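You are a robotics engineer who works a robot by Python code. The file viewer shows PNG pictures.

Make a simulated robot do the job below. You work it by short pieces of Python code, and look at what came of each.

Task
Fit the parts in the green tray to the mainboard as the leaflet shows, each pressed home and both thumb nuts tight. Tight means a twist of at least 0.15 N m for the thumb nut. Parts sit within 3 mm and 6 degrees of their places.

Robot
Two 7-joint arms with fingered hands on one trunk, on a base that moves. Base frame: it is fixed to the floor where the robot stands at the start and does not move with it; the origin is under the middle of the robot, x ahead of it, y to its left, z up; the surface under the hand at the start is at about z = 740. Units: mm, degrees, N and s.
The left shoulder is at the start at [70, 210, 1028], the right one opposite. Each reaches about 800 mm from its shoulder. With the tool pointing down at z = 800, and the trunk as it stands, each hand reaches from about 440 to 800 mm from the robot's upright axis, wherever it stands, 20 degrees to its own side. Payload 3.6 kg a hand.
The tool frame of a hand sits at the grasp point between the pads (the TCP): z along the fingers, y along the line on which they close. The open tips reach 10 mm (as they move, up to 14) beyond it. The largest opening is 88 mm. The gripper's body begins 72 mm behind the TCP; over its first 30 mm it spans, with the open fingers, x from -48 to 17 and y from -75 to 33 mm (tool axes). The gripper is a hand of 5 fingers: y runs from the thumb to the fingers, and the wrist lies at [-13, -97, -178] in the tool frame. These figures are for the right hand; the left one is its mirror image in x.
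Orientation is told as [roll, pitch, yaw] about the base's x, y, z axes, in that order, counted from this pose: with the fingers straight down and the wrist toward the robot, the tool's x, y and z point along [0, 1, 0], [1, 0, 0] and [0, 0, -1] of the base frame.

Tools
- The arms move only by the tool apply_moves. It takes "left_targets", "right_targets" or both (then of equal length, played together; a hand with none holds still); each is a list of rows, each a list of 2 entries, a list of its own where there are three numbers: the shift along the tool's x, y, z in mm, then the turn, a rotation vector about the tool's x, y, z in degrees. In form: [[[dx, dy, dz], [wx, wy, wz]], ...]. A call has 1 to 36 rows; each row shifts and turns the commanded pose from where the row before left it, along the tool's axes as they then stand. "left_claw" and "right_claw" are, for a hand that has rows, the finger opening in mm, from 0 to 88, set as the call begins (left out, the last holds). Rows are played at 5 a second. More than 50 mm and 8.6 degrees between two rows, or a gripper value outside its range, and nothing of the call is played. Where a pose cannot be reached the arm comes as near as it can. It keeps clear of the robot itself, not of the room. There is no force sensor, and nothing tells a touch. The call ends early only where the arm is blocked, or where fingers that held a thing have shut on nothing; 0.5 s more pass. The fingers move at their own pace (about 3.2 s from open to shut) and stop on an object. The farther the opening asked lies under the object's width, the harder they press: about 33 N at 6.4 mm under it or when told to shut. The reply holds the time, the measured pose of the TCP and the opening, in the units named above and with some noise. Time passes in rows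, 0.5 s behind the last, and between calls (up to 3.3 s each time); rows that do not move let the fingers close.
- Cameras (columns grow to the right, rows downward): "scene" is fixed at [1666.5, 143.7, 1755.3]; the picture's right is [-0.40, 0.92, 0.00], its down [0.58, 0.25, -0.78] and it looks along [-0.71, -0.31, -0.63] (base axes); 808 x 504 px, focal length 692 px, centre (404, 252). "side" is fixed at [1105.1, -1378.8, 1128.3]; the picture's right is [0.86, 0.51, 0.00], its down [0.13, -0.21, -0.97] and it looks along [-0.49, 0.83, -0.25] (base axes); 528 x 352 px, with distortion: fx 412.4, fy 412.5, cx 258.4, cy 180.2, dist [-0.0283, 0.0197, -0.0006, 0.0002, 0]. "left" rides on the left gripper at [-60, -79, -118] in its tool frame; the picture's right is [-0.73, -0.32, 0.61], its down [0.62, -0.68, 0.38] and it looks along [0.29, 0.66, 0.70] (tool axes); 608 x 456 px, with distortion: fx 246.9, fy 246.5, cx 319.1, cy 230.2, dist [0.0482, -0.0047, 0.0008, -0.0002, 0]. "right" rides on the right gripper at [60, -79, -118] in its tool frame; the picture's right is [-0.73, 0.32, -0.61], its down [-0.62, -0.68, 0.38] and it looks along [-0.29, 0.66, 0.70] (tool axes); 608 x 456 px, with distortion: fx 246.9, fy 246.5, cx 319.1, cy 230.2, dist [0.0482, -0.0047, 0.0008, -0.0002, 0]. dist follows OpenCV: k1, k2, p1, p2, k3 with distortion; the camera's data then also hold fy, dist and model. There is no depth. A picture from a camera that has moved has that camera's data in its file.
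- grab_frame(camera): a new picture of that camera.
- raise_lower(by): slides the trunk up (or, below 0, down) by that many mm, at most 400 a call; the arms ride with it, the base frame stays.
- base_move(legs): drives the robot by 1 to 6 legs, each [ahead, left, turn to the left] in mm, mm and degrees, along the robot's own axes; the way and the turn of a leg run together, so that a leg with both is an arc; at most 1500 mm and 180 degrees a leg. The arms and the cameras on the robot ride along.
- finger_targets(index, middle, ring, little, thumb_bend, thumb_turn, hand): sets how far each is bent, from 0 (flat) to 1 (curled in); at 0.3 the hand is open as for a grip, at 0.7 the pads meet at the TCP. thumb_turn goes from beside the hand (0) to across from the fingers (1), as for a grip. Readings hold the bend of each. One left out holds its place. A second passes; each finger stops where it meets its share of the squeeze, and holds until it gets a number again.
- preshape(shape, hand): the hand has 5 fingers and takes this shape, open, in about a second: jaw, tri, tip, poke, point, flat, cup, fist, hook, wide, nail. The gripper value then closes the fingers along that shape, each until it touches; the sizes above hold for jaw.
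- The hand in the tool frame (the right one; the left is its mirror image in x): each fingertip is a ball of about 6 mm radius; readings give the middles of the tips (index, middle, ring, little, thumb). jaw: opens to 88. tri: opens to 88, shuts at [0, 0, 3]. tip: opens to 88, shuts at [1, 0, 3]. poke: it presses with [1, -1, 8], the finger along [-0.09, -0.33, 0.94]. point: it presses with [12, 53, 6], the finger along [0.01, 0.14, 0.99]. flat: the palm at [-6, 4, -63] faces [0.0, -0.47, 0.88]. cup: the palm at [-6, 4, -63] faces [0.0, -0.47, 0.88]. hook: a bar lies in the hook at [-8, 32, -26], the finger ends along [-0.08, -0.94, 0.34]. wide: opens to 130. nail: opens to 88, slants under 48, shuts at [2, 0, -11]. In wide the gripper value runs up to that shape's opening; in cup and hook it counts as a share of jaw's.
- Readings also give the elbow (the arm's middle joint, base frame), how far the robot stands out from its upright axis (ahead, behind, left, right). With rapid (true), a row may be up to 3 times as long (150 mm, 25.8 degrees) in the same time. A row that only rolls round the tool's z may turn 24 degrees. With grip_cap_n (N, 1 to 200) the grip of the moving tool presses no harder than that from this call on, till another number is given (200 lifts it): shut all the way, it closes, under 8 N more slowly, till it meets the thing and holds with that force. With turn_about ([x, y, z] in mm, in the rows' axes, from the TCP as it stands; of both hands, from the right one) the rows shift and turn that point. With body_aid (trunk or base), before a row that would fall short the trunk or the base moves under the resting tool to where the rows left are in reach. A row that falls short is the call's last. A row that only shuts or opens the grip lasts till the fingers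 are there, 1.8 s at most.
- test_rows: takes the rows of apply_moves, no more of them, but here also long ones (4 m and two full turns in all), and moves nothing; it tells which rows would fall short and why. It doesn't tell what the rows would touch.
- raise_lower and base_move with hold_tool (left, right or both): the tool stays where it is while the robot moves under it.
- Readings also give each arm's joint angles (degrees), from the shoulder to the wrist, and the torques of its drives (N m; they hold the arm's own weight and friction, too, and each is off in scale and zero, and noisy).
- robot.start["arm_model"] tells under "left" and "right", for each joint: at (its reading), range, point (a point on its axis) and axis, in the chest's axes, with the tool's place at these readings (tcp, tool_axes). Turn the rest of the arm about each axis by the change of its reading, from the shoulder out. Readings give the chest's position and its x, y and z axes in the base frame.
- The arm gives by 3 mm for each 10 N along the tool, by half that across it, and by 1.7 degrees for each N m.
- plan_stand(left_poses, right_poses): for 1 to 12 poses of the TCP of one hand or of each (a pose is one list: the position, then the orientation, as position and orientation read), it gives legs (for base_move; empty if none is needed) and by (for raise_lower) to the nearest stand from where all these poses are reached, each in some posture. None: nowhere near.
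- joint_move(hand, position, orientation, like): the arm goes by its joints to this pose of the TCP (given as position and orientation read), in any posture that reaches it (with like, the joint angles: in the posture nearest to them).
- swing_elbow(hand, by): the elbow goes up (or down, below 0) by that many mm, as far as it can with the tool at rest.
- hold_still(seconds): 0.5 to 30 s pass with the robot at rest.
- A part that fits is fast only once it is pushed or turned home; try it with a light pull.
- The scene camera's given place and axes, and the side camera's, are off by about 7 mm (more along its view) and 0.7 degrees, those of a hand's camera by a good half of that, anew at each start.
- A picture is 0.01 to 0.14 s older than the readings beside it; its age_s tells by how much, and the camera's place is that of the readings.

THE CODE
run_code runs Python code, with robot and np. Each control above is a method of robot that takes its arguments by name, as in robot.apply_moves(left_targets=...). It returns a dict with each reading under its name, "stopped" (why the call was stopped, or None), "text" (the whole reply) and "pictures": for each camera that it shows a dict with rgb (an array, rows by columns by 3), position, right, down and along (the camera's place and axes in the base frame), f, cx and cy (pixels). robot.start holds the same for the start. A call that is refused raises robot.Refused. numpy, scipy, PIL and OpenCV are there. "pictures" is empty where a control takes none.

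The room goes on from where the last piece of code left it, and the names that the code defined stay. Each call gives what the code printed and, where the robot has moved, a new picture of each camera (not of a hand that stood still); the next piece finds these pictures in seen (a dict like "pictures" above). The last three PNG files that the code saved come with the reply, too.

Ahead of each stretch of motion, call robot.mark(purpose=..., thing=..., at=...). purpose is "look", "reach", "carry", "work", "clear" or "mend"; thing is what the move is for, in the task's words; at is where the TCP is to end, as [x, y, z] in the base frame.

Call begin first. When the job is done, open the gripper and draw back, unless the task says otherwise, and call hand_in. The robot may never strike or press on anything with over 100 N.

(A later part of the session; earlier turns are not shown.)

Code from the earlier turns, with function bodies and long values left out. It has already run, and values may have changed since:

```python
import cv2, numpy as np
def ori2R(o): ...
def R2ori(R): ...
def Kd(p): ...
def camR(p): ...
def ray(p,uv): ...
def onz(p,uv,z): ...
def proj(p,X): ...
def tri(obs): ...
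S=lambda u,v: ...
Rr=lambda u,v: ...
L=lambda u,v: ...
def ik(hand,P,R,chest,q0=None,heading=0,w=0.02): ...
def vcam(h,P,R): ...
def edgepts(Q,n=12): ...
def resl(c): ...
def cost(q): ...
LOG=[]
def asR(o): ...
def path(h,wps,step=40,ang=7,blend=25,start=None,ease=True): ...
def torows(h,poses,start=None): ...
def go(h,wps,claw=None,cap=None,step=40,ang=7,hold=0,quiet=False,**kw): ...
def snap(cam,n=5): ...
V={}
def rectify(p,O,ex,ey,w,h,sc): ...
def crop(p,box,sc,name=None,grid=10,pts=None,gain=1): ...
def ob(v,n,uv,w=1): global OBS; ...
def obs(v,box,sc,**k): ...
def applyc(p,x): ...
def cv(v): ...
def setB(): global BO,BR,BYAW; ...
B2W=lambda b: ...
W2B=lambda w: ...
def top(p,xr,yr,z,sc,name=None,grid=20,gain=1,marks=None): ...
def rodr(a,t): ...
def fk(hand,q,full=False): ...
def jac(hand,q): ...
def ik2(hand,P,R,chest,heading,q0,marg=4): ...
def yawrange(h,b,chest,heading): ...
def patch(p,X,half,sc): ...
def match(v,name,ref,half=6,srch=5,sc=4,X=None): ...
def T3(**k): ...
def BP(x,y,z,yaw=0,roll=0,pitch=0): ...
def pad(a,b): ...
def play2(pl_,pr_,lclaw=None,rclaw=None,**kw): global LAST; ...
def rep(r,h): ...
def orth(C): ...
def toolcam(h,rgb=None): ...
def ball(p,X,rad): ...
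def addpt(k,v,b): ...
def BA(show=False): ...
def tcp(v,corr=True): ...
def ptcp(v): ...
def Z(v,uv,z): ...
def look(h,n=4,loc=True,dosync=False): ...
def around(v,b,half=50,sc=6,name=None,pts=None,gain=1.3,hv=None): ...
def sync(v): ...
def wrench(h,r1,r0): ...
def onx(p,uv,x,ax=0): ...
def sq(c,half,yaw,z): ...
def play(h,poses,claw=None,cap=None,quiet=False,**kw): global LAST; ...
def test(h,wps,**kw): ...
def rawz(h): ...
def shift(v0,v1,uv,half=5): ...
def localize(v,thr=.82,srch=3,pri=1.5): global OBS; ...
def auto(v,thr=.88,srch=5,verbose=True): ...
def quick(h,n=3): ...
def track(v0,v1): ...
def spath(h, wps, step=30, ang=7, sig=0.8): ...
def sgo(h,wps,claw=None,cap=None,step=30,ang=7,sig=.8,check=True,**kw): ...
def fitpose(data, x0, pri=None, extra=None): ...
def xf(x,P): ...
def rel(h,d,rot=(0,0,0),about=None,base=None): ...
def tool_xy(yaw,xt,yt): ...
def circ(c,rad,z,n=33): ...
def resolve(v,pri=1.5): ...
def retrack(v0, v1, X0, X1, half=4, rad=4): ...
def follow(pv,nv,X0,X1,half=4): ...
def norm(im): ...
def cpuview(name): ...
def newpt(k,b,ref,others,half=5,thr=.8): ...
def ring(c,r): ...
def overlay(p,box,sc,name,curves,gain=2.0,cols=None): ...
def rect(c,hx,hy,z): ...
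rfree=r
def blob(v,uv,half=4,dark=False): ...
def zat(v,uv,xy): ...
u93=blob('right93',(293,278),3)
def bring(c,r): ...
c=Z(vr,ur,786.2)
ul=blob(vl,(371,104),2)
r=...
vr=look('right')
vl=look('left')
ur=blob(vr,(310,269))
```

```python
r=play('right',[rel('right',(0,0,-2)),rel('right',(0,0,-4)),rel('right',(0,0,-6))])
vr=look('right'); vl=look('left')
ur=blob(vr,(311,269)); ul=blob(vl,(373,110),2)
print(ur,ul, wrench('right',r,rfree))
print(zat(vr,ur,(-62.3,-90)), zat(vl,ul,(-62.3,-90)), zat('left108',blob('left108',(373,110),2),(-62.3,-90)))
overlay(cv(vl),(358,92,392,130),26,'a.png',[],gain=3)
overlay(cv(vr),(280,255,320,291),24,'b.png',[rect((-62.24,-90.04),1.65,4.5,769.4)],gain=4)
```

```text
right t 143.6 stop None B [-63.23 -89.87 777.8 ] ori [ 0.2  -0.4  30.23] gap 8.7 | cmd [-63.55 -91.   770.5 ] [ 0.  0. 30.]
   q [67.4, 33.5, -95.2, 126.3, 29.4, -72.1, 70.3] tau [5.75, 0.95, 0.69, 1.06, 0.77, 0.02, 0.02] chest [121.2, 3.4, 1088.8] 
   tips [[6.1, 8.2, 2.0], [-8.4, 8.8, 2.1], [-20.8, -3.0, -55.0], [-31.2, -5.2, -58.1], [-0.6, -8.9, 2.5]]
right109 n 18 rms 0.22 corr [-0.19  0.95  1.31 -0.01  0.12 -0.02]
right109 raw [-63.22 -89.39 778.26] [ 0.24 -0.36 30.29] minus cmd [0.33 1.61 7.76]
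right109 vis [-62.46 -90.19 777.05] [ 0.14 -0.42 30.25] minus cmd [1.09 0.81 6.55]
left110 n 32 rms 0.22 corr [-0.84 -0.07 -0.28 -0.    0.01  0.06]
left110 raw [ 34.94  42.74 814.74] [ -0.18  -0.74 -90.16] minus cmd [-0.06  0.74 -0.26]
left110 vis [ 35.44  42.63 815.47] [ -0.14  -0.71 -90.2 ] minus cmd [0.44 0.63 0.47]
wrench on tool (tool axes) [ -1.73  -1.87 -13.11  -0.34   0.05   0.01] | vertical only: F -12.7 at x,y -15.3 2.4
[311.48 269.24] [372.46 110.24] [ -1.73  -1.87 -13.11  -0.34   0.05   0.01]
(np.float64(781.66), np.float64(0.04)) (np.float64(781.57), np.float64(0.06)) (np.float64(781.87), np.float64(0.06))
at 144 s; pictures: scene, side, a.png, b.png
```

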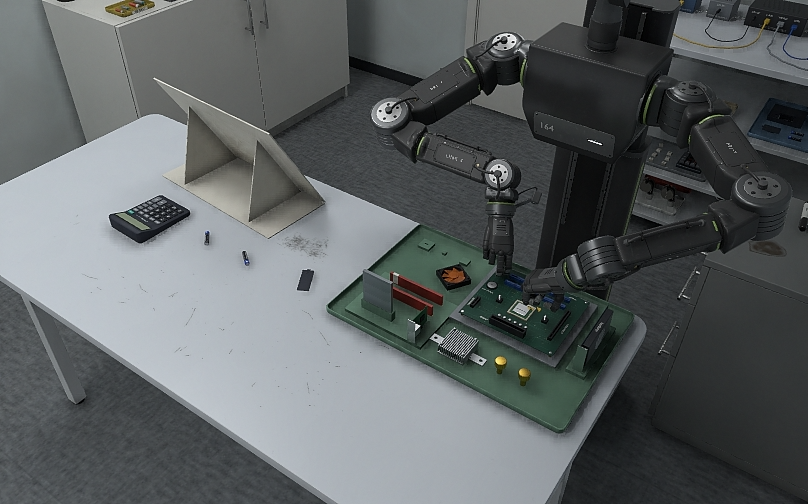

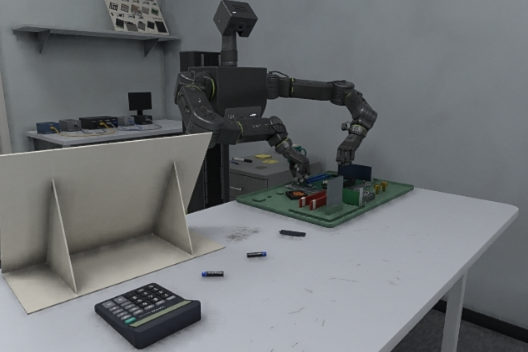

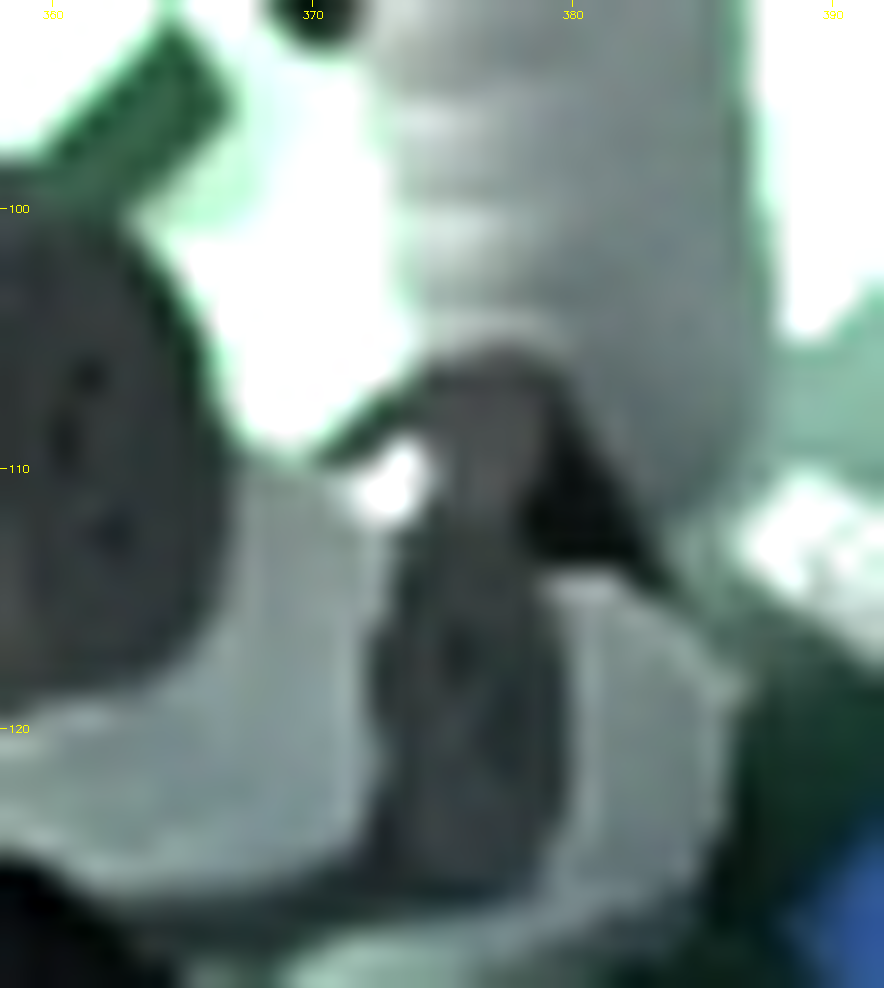

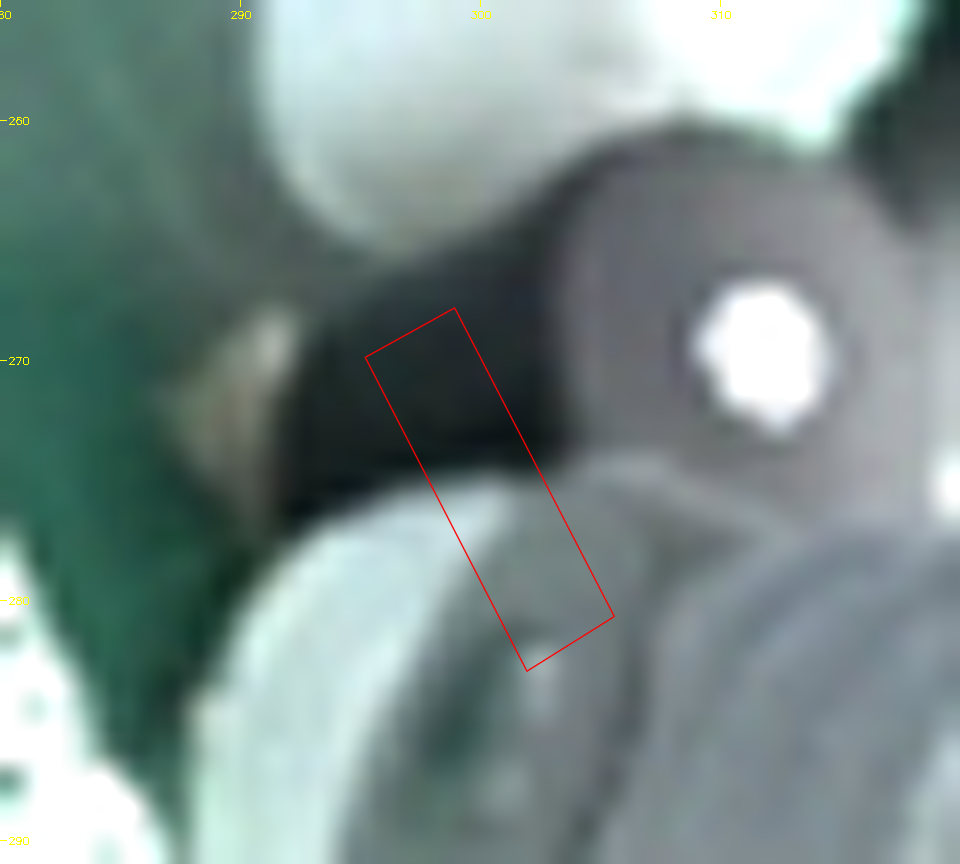

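```python
r=play('right',[rel('right',(0,0,4)),rel('right',(0,0,8)),rel('right',(0,0,10.5))])
vr=look('right'); vl=look('left')
ur=blob(vr,(310,269)); ul=blob(vl,(373,110),2)
print(ur,ul, wrench('right',r,rfree))
print(zat(vr,ur,(-62.3,-90)), zat(vl,ul,(-62.3,-90)))
overlay(cv(vl),(358,92,392,130),26,'a.png',[],gain=3)
overlay(cv(vr),(280,255,320,291),24,'b.png',[rect((-62.24,-90.04),1.65,4.5,769.4)],gain=4)
```

```text
right t 144.7 stop None B [-63.8  -89.59 781.9 ] ori [ 0.2   0.   30.23] gap 8.2 | cmd [-63.55 -91.   781.  ] [ 0.  0. 30.]
   q [68.8, 33.3, -95.4, 126.9, 30.7, -72.6, 70.8] tau [11.1, -0.48, 5.04, 2.77, -0.2, 0.47, 0.11] chest [121.7, 3.7, 1088.0] 
   tips [[6.6, 7.9, 2.8], [-8.4, 8.8, 2.1], [-20.8, -3.0, -55.0], [-31.2, -5.2, -58.1], [-0.6, -8.9, 2.5]]
right111 n 22 rms 0.2 corr [-1.05  0.14  2.03 -0.04  0.2   0.01]
right111 raw [-63.6  -89.36 783.64] [ 0.27 -0.16 30.38] minus cmd [-0.05  1.64  2.64]
right111 vis [-62.57 -89.16 781.82] [ 0.14 -0.26 30.28] minus cmd [0.98 1.84 0.82]
left112 n 34 rms 0.23 corr [-1.08  0.02 -0.46 -0.05  0.02  0.03]
left112 raw [ 35.22  42.74 814.48] [ -0.17  -0.76 -90.18] minus cmd [ 0.22  0.74 -0.52]
left112 vis [ 35.93  42.83 815.39] [ -0.15  -0.7  -90.18] minus cmd [0.93 0.83 0.39]
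wrench on tool (tool axes) [-2.76 -3.43  0.66 -0.82  0.3  -0.1 ] | vertical only: F 1.1 at x,y 118.4 -209.1
[311.03 269.  ] [371.18 108.  ] [-2.76 -3.43  0.66 -0.82  0.3  -0.1 ]
(np.float64(785.96), np.float64(2.23)) (np.float64(783.91), np.float64(0.58))
at 145 s; pictures: scene, right, side, a.png, b.png
```

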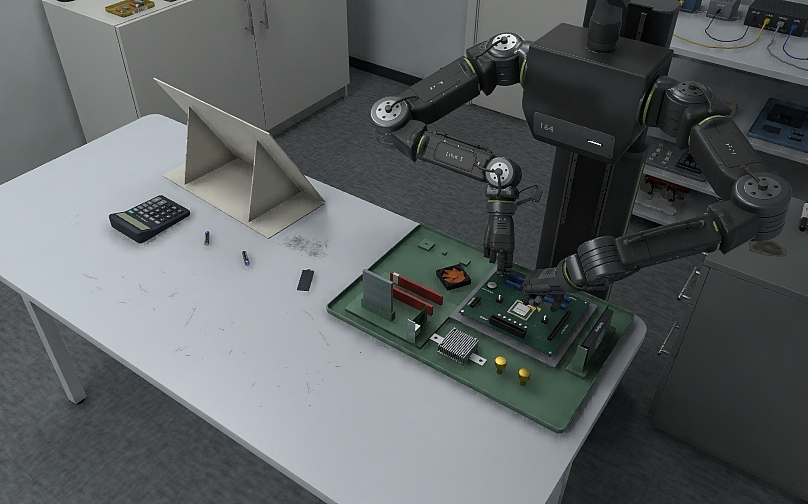

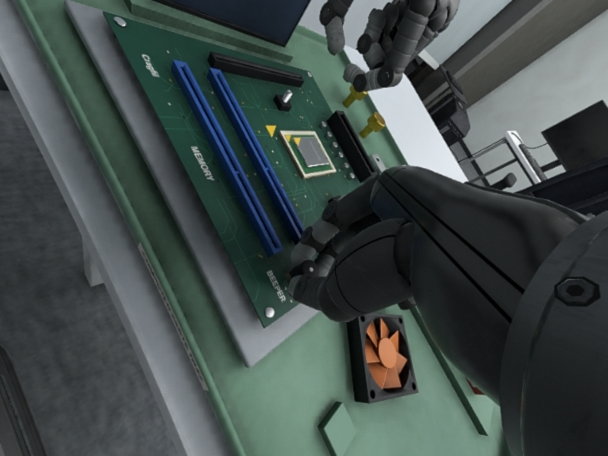

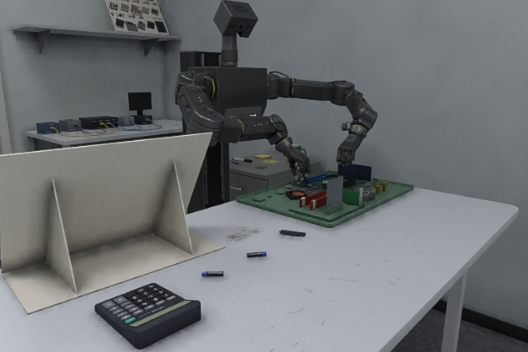

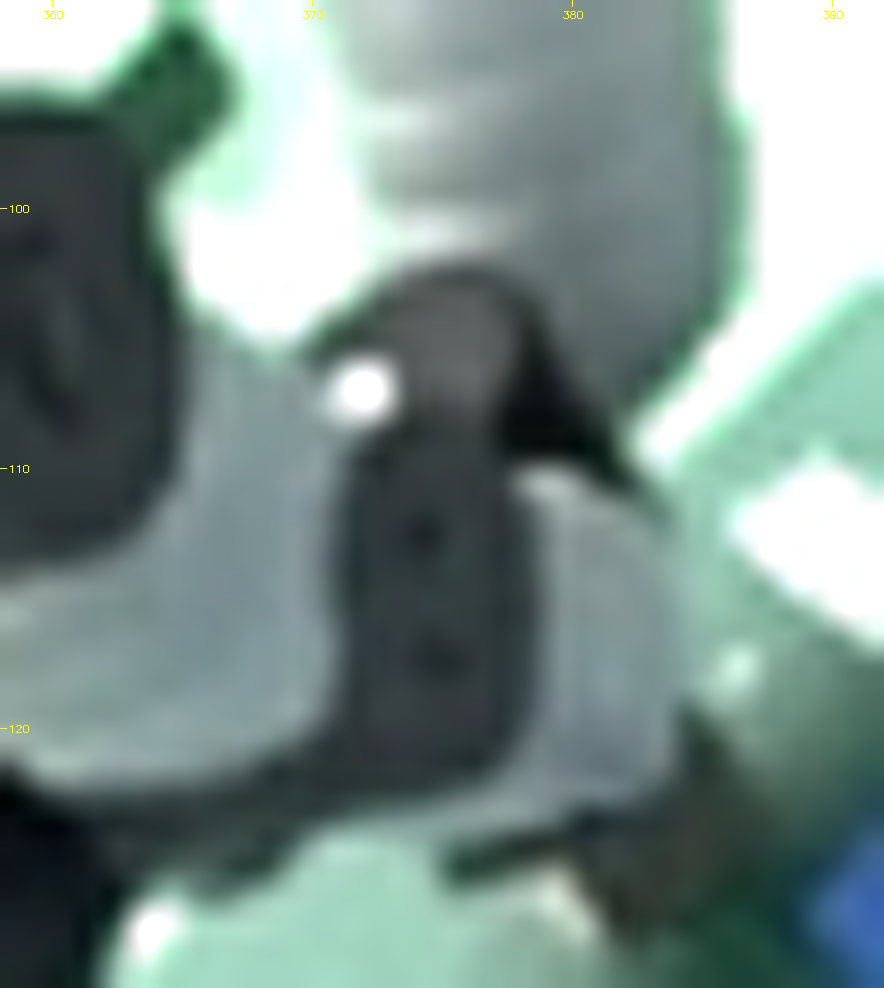

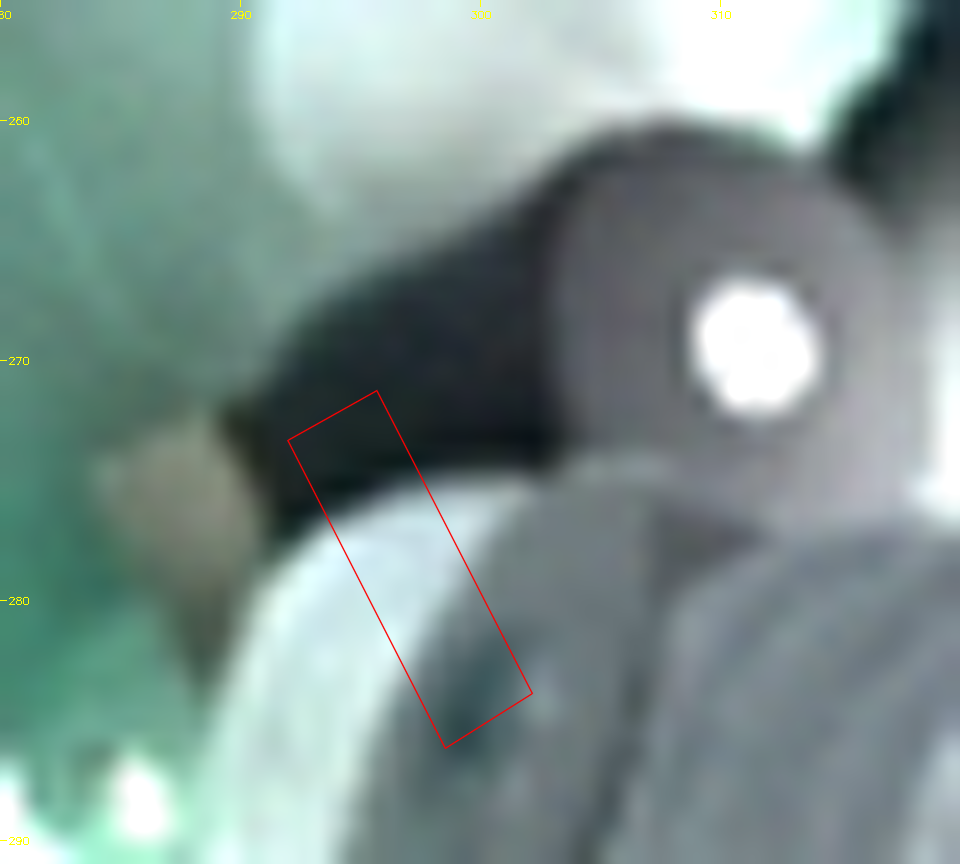

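```python
print(T3(**{vl:ul,vr:ur}))
for z in [785,785.7,786.4]: print(Z(vr,ur,z))
c=Z(vr,ur,785.8)
overlay(cv(vr),(270,245,330,300),16,'b.png',[bring(c-[0,0,0.6],5.8),bring(c-[0,0,12.4],5.8),rect((-62.24,-90.04),3.65,6.4,769.4),rect((-62.24,-90.04),3.65,6.4,763.5)],gain=3)
overlay(cv(vl),(358,92,392,130),26,'a.png',[bring(c-[0,0,0.6],5.8),bring(c-[0,0,12.4],5.8),rect((-62.24,-90.04),3.65,6.4,769.4)],gain=3)
c=Z('right109',blob('right109',(311,269)),781.6)
overlay(cv('left110'),(358,92,392,130),26,'c.png',[bring(c-[0,0,0.6],5.8),bring(c-[0,0,12.4],5.8),rect((-62.24,-90.04),3.65,6.4,769.4)],gain=3)
```

```text
(array([-61.52, -88.71, 785.01]), np.float64(0.2))
[-61.4  -88.76 785.  ]
[-61.99 -88.72 785.7 ]
[-62.58 -88.68 786.4 ]
at 145 s; pictures: b.png, a.png, c.png
```

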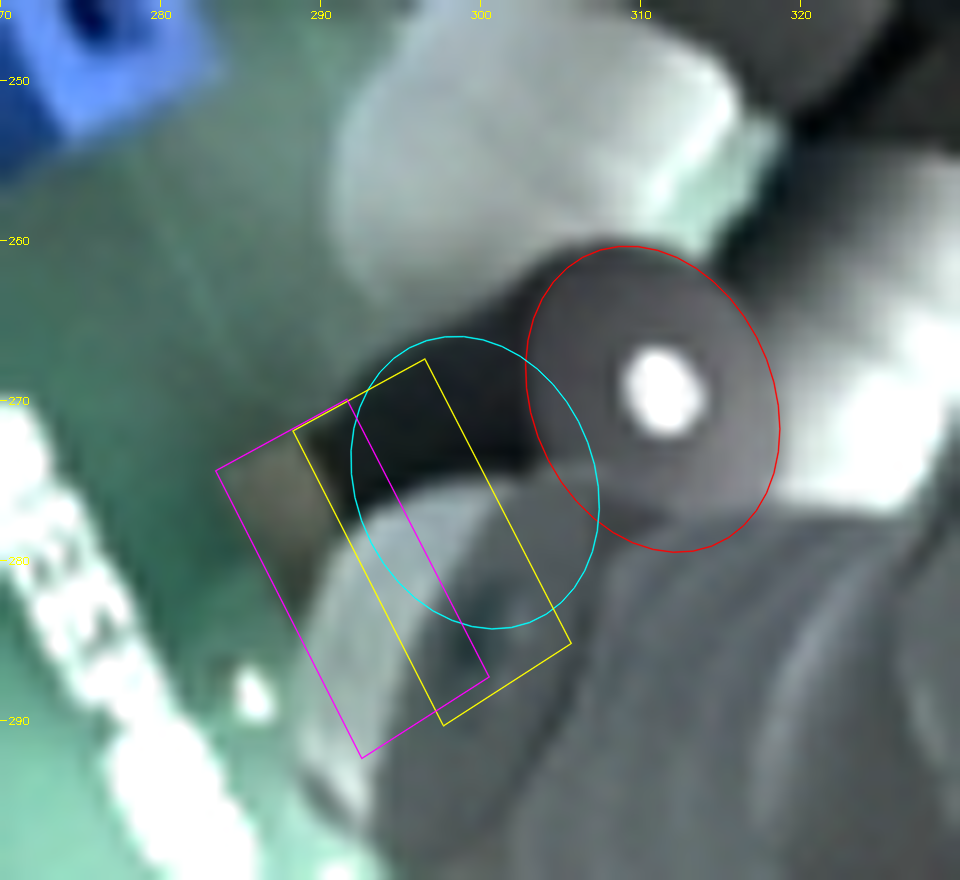

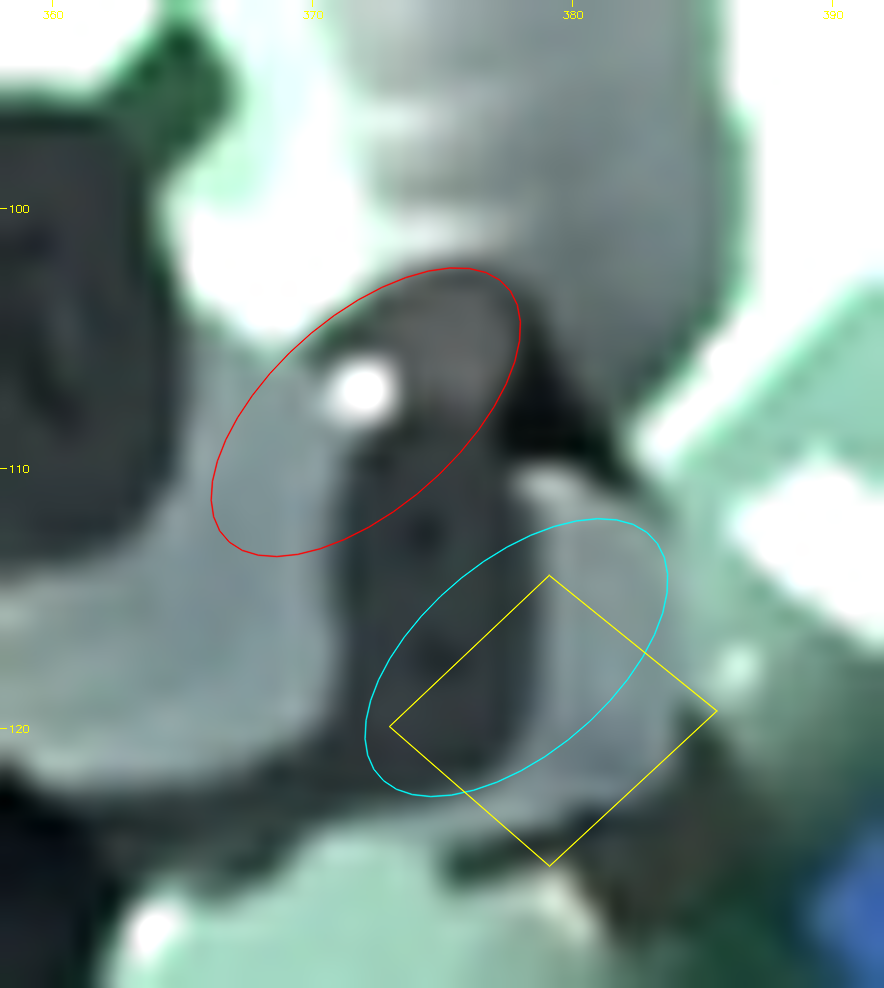

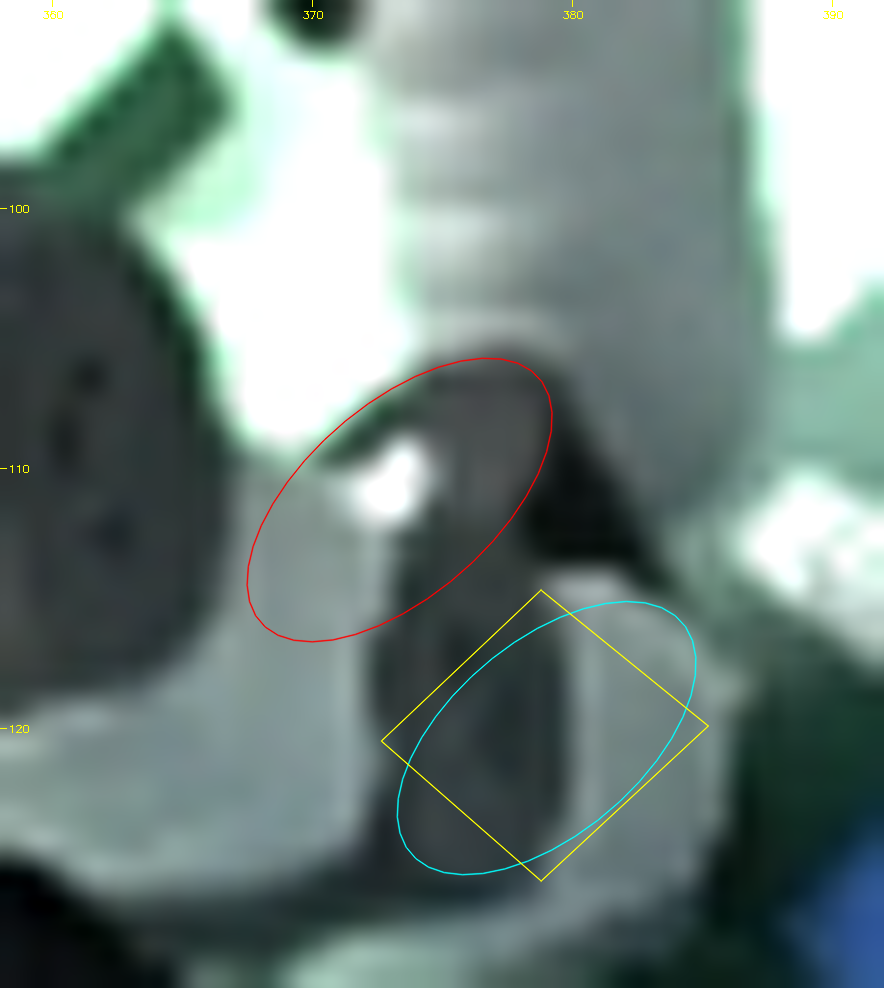

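```python
r=play('right',[rel('right',(0,-0.3,3.5)),rel('right',(-0.1,-0.9,7)),rel('right',(-0.15,-1.0,5)),rel('right',(-0.15,-1.0,1.5))])
vr=look('right'); vl=look('left'); rfree=r
ur=blob(vr,(311,269))
p,R=tcp(vr)
c=Z(vr,ur,W2B(p)[2]+4.0); print(ur,c)
overlay(cv(vr),(270,245,330,300),16,'b.png',[bring(c-[0,0,0.6],5.8),bring(c-[0,0,12.4],5.8),rect((-62.24,-90.04),3.65,6.4,769.4),rect((-62.24,-90.04),3.65,6.4,763.5)],gain=3)
overlay(cv(vl),(358,92,392,130),26,'a.png',[bring(c-[0,0,0.6],5.8),bring(c-[0,0,12.4],5.8),rect((-62.24,-90.04),3.65,6.4,769.4)],gain=3)
```

```text
right t 146.0 stop None B [-64.83 -91.45 783.9 ] ori [ 0.2   0.   30.23] gap 8.2 | cmd [-63.7 -92.  782.5] [ 0.  0. 30.]
   q [68.8, 33.8, -95.2, 127.2, 30.9, -72.6, 70.5] tau [10.25, -0.07, 4.87, 2.65, -0.39, 0.28, 0.1] chest [121.8, 3.7, 1088.0] 
   tips [[6.6, 7.9, 2.8], [-8.4, 8.8, 2.1], [-20.8, -3.0, -55.0], [-31.2, -5.2, -58.1], [-0.6, -8.9, 2.5]]
right113 n 21 rms 0.23 corr [-0.46  0.04  2.13 -0.01  0.21 -0.05]
right113 raw [-64.24 -91.55 784.73] [ 0.38 -0.02 30.31] minus cmd [-0.54  0.45  2.23]
right113 vis [-62.67 -91.48 783.28] [ 0.21 -0.13 30.25] minus cmd [1.03 0.52 0.78]
left114 n 34 rms 0.24 corr [-1.07  0.08 -0.4  -0.06  0.02  0.04]
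left114 raw [ 35.28  42.64 814.27] [ -0.19  -0.76 -90.19] minus cmd [ 0.28  0.64 -0.73]
left114 vis [ 36.06  42.75 815.11] [ -0.16  -0.7  -90.19] minus cmd [1.06 0.75 0.11]
[311.12 269.03] [-62.14 -91.09 787.28]
at 146 s; pictures: scene, side, b.png, a.png
```

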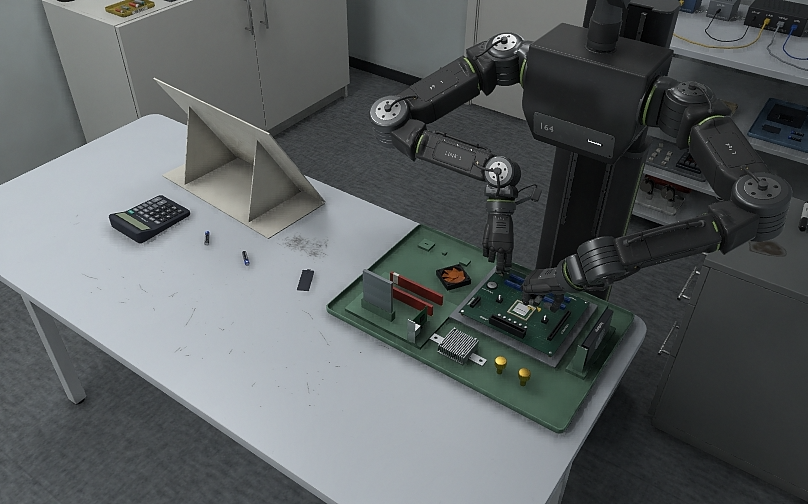

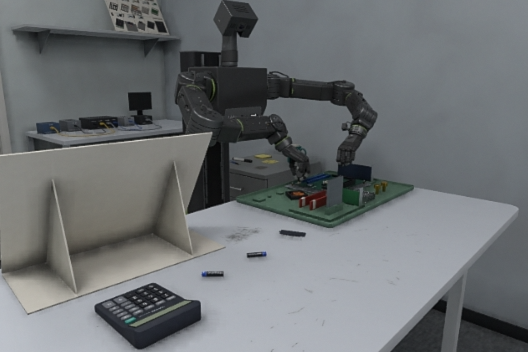

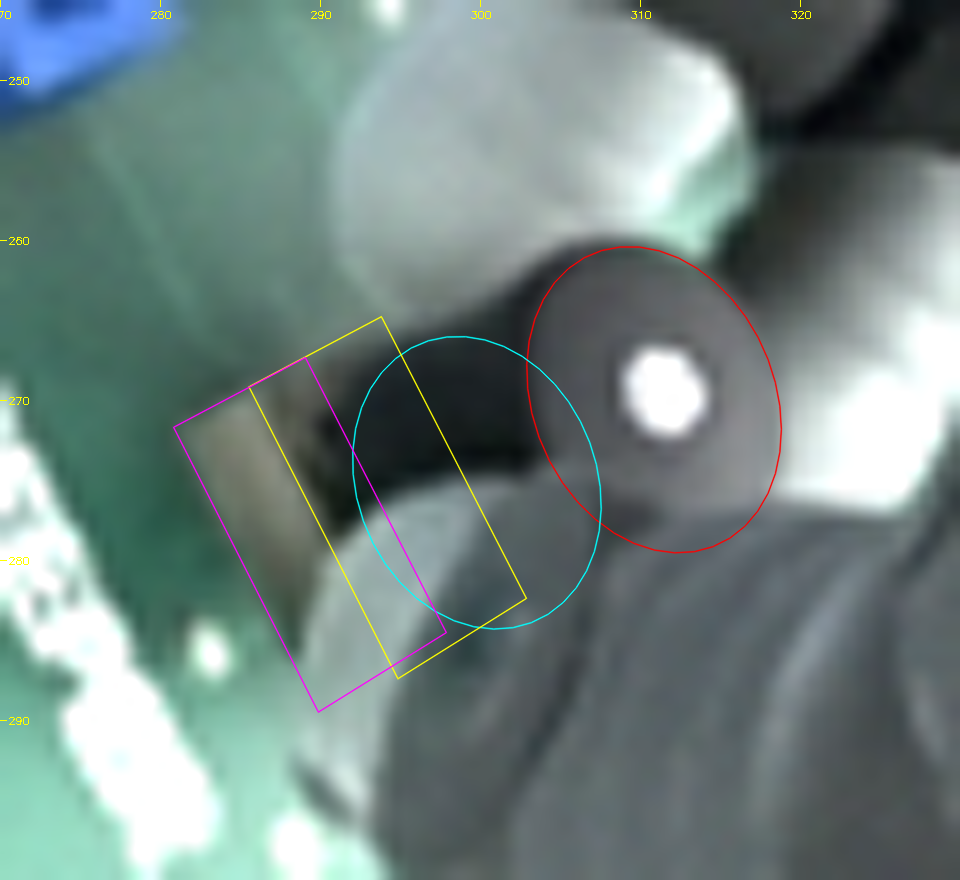

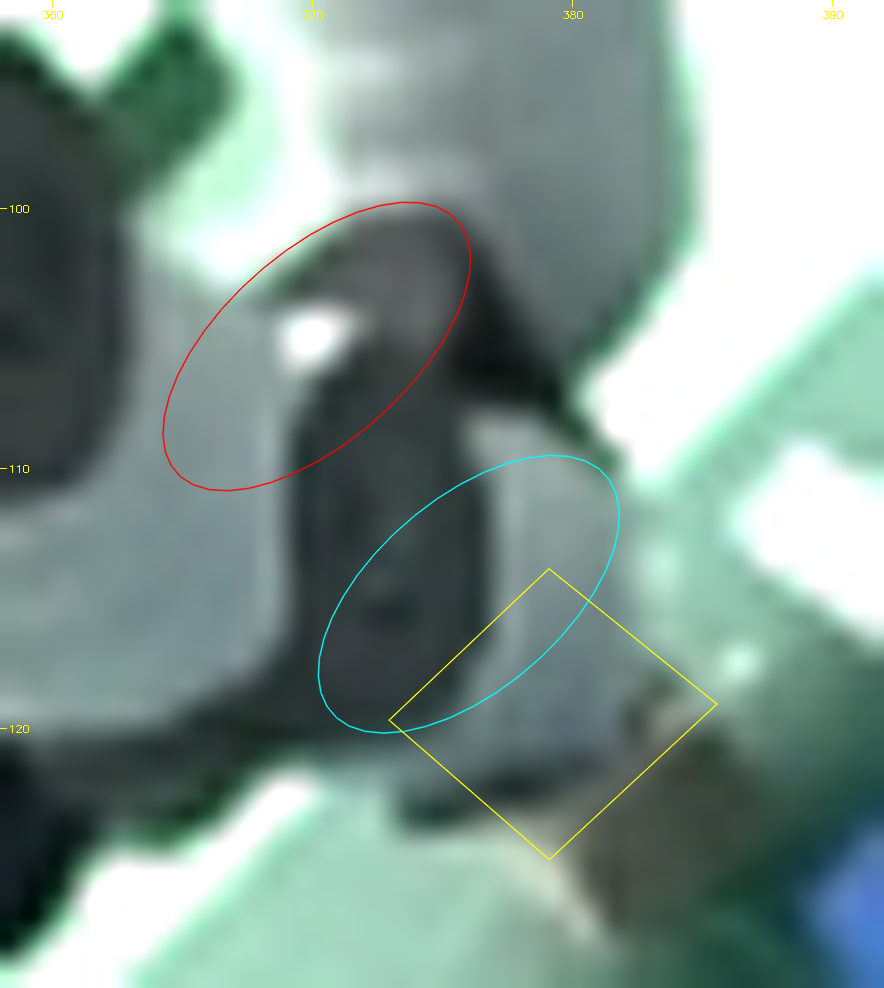

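```python
r=play('right',[rel('right',(0,1.05,0)),rel('right',(0,1.1,-1)),rel('right',(0,1.1,-3)),rel('right',(0,1.1,-5.5))])
def bchk():
    global vr,vl,ur
    vr=look('right')
    ur=blob(vr,(311,269))
    p,R=tcp(vr)
    print(ur,Z(vr,ur,W2B(p)[2]+4.0),zat(vr,ur,(-62.3,-90))); wrench('right',r,rfree)
bchk()
```

```text
right t 147.3 stop None B [-63.99 -91.06 779.  ] ori [ 0.2   0.   30.13] gap 8.3 | cmd [-63.7 -90.9 777. ] [ 0.  0. 30.]
   q [68.1, 33.5, -95.4, 126.6, 30.1, -72.3, 70.6] tau [9.89, 0.2, 4.62, 2.74, -0.31, 0.34, 0.13] chest [121.7, 3.6, 1088.0] 
   tips [[6.6, 7.9, 2.8], [-7.7, 9.5, 3.5], [-20.8, -3.0, -55.0], [-31.2, -5.2, -58.1], [-0.6, -8.9, 2.5]]
right115 n 18 rms 0.19 corr [-0.81  1.41  1.03  0.03  0.14 -0.04]
right115 raw [-62.86 -89.41 779.77] [ 0.3  -0.05 30.27] minus cmd [0.84 1.49 2.77]
right115 vis [-62.76 -90.32 778.26] [ 0.18 -0.15 30.26] minus cmd [0.94 0.58 1.26]
[310.98 269.18] [-62.37 -89.96 782.26] (np.float64(782.17), np.float64(0.07))
wrench on tool (tool axes) [ 0.77  1.05 -0.63  0.2  -0.23  0.09] | vertical only: F -0.7 at x,y -116.1 -28.6
at 147 s; pictures: scene, right, side
```

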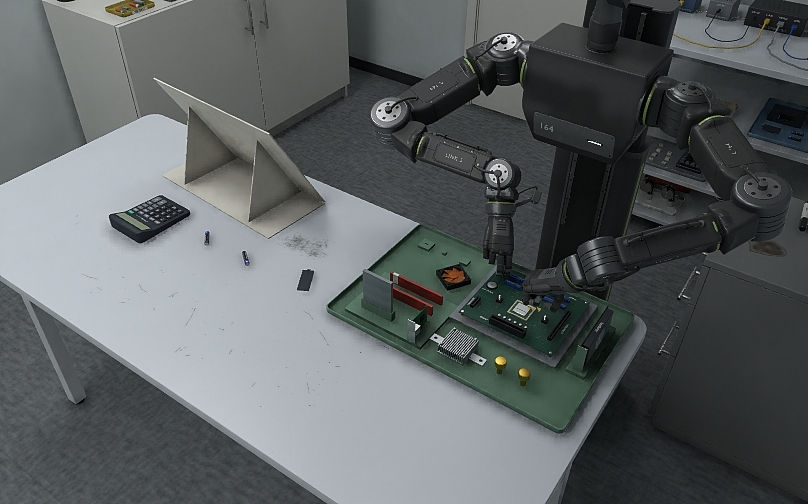

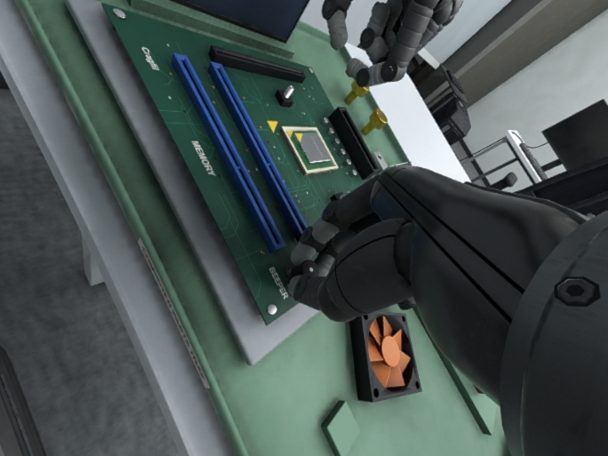

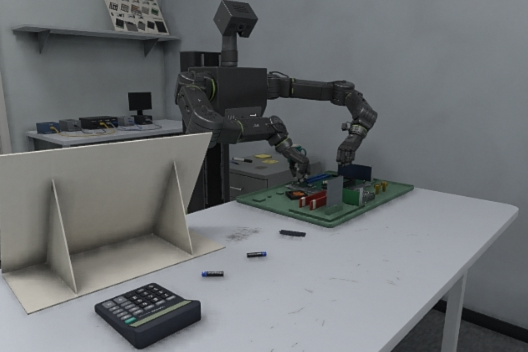

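```python
r=play('right',[rel('right',(0,0,-1.5)),rel('right',(0,0,-3)),rel('right',(0,0,-5)),rel('right',(0,0,-7.5)),rel('right',(0,0,-10))],cap=16)
bchk()
```

```text
right t 148.9 stop None B [-64.32 -90.52 777.6 ] ori [ 0.2  -0.5  30.13] gap 7.3 | cmd [-63.7 -90.9 767. ] [ 0.  0. 30.]
   q [67.6, 33.5, -95.5, 126.2, 29.3, -71.7, 70.5] tau [4.59, 0.87, -0.7, 0.17, 1.33, -0.28, -0.02] chest [119.9, 4.9, 1089.4] 
   tips [[6.7, 8.4, 2.4], [-7.5, 8.0, 2.6], [-20.8, -3.0, -55.0], [-31.2, -5.2, -58.1], [-0.9, -7.5, 2.0]]
right116 n 20 rms 0.21 corr [ 0.01 -0.48  1.35 -0.    0.19 -0.01]
right116 raw [-63.85 -90.43 775.96] [ 0.27 -0.54 30.37] minus cmd [-0.15  0.47  8.96]
right116 vis [-62.41 -90.14 775.53] [ 0.13 -0.65 30.3 ] minus cmd [1.29 0.76 8.53]
[312.86 268.6 ] [-60.55 -90.06 779.53] (np.float64(781.54), np.float64(0.1))
wrench on tool (tool axes) [ -0.39  -1.67 -16.08  -0.67  -0.13   0.13] | vertical only: F -15.8 at x,y -8.8 23.9
at 149 s; pictures: scene, side
```

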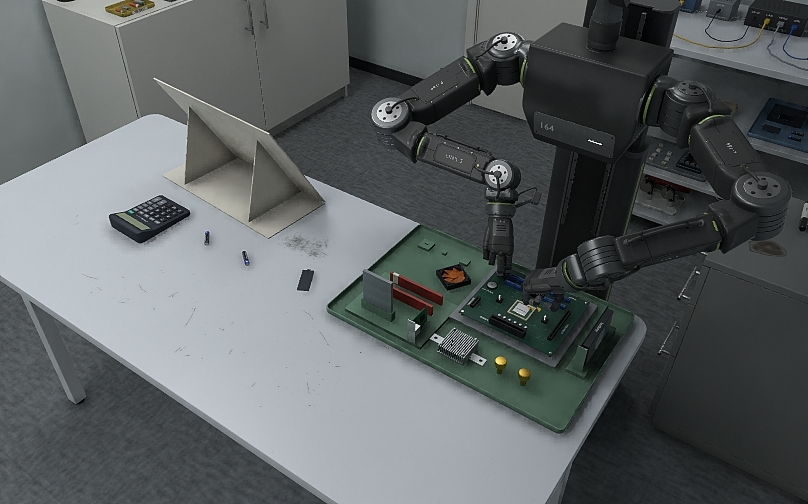

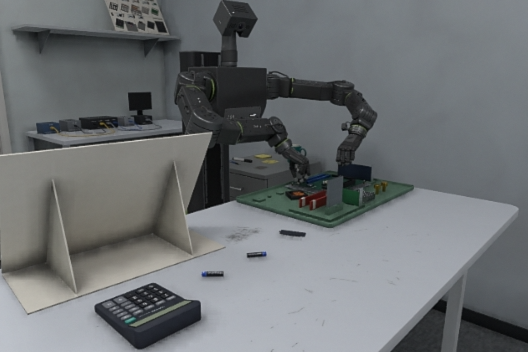

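```python
r=play('right',[rel('right',(0,0,3.5)),rel('right',(0,0,7)),rel('right',(0,0,8.8)),rel('right',(0,0,9.7))])
bchk()
```

```text
right t 149.9 stop None B [-64.23 -90.91 779.2 ] ori [ 0.2   0.   30.13] gap 7.2 | cmd [-63.7 -90.9 776.7] [ 0.  0. 30.]
   q [67.8, 33.4, -95.2, 126.6, 30.0, -72.4, 70.4] tau [10.98, -1.22, 5.2, 2.96, -0.32, 0.65, 0.14] chest [122.3, 3.5, 1087.5] 
   tips [[6.7, 8.4, 2.4], [-6.8, 9.0, 1.8], [-20.8, -3.0, -55.0], [-31.2, -5.2, -58.1], [-0.4, -8.3, 2.0]]
right117 n 19 rms 0.25 corr [-1.14  0.28  1.81  0.02  0.16 -0.1 ]
right117 raw [-63.42 -90.54 778.61] [ 0.25 -0.12 30.19] minus cmd [0.28 0.36 1.91]
right117 vis [-62.62 -90.29 776.83] [ 0.08 -0.2  30.21] minus cmd [1.08 0.61 0.13]
[311.64 268.69] [-61.63 -89.88 780.83] (np.float64(781.6), np.float64(0.29))
wrench on tool (tool axes) [-2.22 -2.02  0.98 -0.39  0.09  0.  ] | vertical only: F 1.5 at x,y 154.1 -37.9
at 150 s; pictures: scene, side
```

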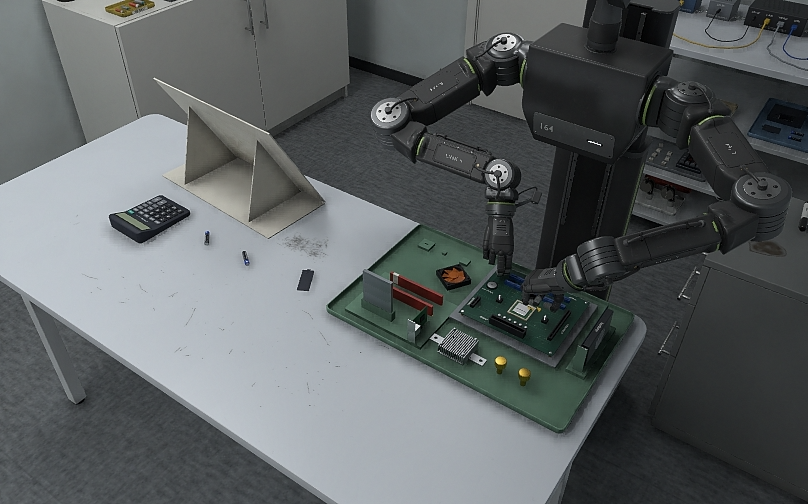

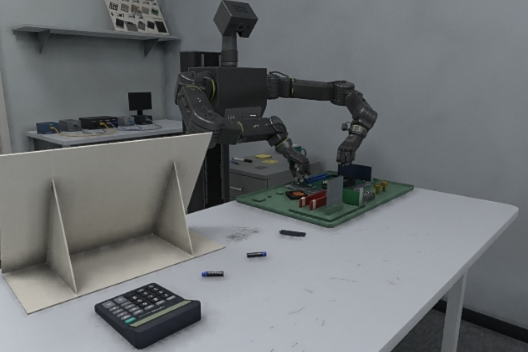

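```python
r=play('right',[rel('right',(0,0,1.1))])
bchk()
```

```text
right t 150.3 stop None B [-64.11 -90.99 779.4 ] ori [ 0.2   0.1  30.13] gap 6.9 | cmd [-63.7 -90.9 777.8] [ 0.  0. 30.]
   q [67.8, 33.5, -95.2, 126.6, 30.2, -72.4, 70.3] tau [12.23, 0.11, 6.61, 3.04, -0.97, 0.66, 0.1] chest [122.3, 3.7, 1087.6] 
   tips [[6.7, 8.4, 2.4], [-6.8, 9.0, 1.8], [-20.8, -3.0, -55.0], [-31.2, -5.2, -58.1], [-0.4, -8.3, 2.0]]
right118 n 19 rms 0.26 corr [-1.01  0.27  1.81  0.    0.12 -0.09]
right118 raw [-63.34 -90.59 778.89] [ 0.26 -0.05 30.22] minus cmd [0.36 0.31 1.09]
right118 vis [-62.53 -90.38 777.14] [ 0.12 -0.1  30.24] minus cmd [ 1.17  0.52 -0.66]
[311.15 268.97] [-61.96 -89.96 781.14] (np.float64(781.53), np.float64(0.11))
wrench on tool (tool axes) [ 2.21 -0.18  4.23  0.26 -0.46  0.31] | vertical only: F 4.1 at x,y 7.6 78.5
at 150 s; pictures: scene, side
```

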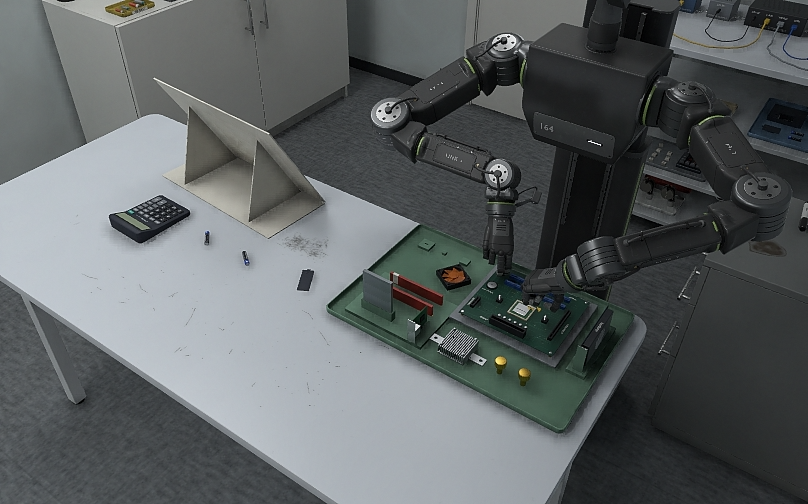

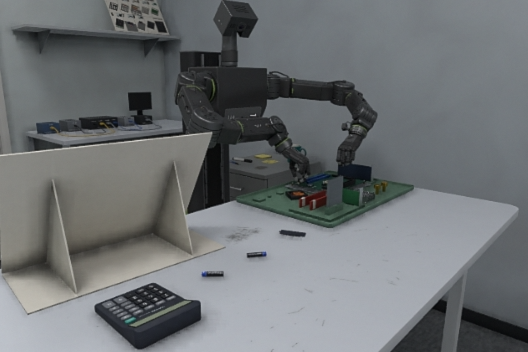

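```python
print(type(LOG),len(LOG))
print(type(LOG[-1]), LOG[-1].keys() if isinstance(LOG[-1],dict) else [type(a) for a in LOG[-1]])
for v in V:
    if v.startswith('left') and 44<=int(v[4:])<=92:
        try:
            print(v, W2B(tcp(v)[0]).round(2), V[v]['rd'].get('time') if isinstance(V[v]['rd'],dict) else '')
        except Exception as e: print(v,e)
```

```text
<class 'list'> 81
<class 'tuple'> [<class 'str'>, <class 'dict'>, <class 'list'>]
left45 [ 14.52  -0.67 772.2 ] 
left46 [ 12.43  -1.14 766.36] 
left48 [ 13.17  -1.35 764.95] 
left52 [ 12.88  -0.2  765.68] 
left55 [ 13.43  -1.   769.14] 
left56 [ 13.48  -1.11 763.41] 
left58 [ 48.72  19.68 814.56] 
left59 [208.13  86.55 752.9 ] 
left60 [207.43  85.39 739.39] 
left61 [207.12  85.62 739.01] 
left62 [207.97  86.21 749.86] 
left63 [-18.26 -85.35 774.58] 
left66 [-16.57 -88.06 763.19] 
left68 [-17.16 -87.59 760.4 ] 
left70 [-17.39 -87.69 764.99] 
left72 [-17.34 -90.31 758.34] 
left74 [-17.13 -88.51 777.18] 
left76 [ 15.76   1.49 770.8 ] 
left77 [ 16.96   0.4  762.67] 
left79 [ 17.06   0.42 762.49] 
left81 [ 16.65   0.58 765.49] 
left83 [ 15.97   0.92 775.23] 
left86 [ 18.47  -0.09 765.62] 
left88 [ 17.02   0.15 765.01] 
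left90 [ 16.18   0.04 769.38] 
left92 [ 36.24  42.17 814.92]
at 150 s; pictures: none, as the robot has not moved
```

```python
h,rr,cm=LOG[-1]
print([k for k in rr.keys()])
def g(rr,h):
    for k in rr:
        if k==h: return rr[k]
    return {k:rr[k] for k in rr if h in k}
print(g(rr,'left'))
```

```text
['stopped', 'text', 't', 'left_position', 'left_orientation', 'left_finger_gap', 'left_shape', 'left_bend', 'left_fingertips', 'left_joint angles', 'left_joint torques', 'left_elbow', 'right_position', 'right_orientation', 'right_finger_gap', 'right_shape', 'right_bend', 'right_fingertips', 'right_joint angles', 'right_joint torques', 'right_elbow', "right joints allow a turn about the tool's z of", 'trunk travel left (down, up)', 'robot x, y, heading', 'stands out', 'chest position', 'chest axes', 'pictures']
{'left_position': [638.1, 21.0, 816.1], 'left_orientation': [-0.1, -0.7, -102.5], 'left_finger_gap': 14.3, 'left_shape': 'nail', 'left_bend': [0.72, 0.93, 0.95, 0.96, 0.5, 1.0], 'left_fingertips': [[-1.8, 13.1, -9.7], [7.0, -2.8, -39.2], [21.1, -5.7, -46.1], [30.8, -6.7, -52.5], [-1.5, -14.2, -11.0]], 'left_joint angles': [84.8, 47.4, -99.6, 93.5, 117.5, -52.0, -57.2], 'left_joint torques': [12.48, 1.18, 6.81, 0.06, 0.21, 0.3, 0.05], 'left_elbow': [502.9, 344.8, 1060.4], 'trunk travel left (down, up)': [-624.0, 316.0]}
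at 150 s; pictures: none, as the robot has not moved
```

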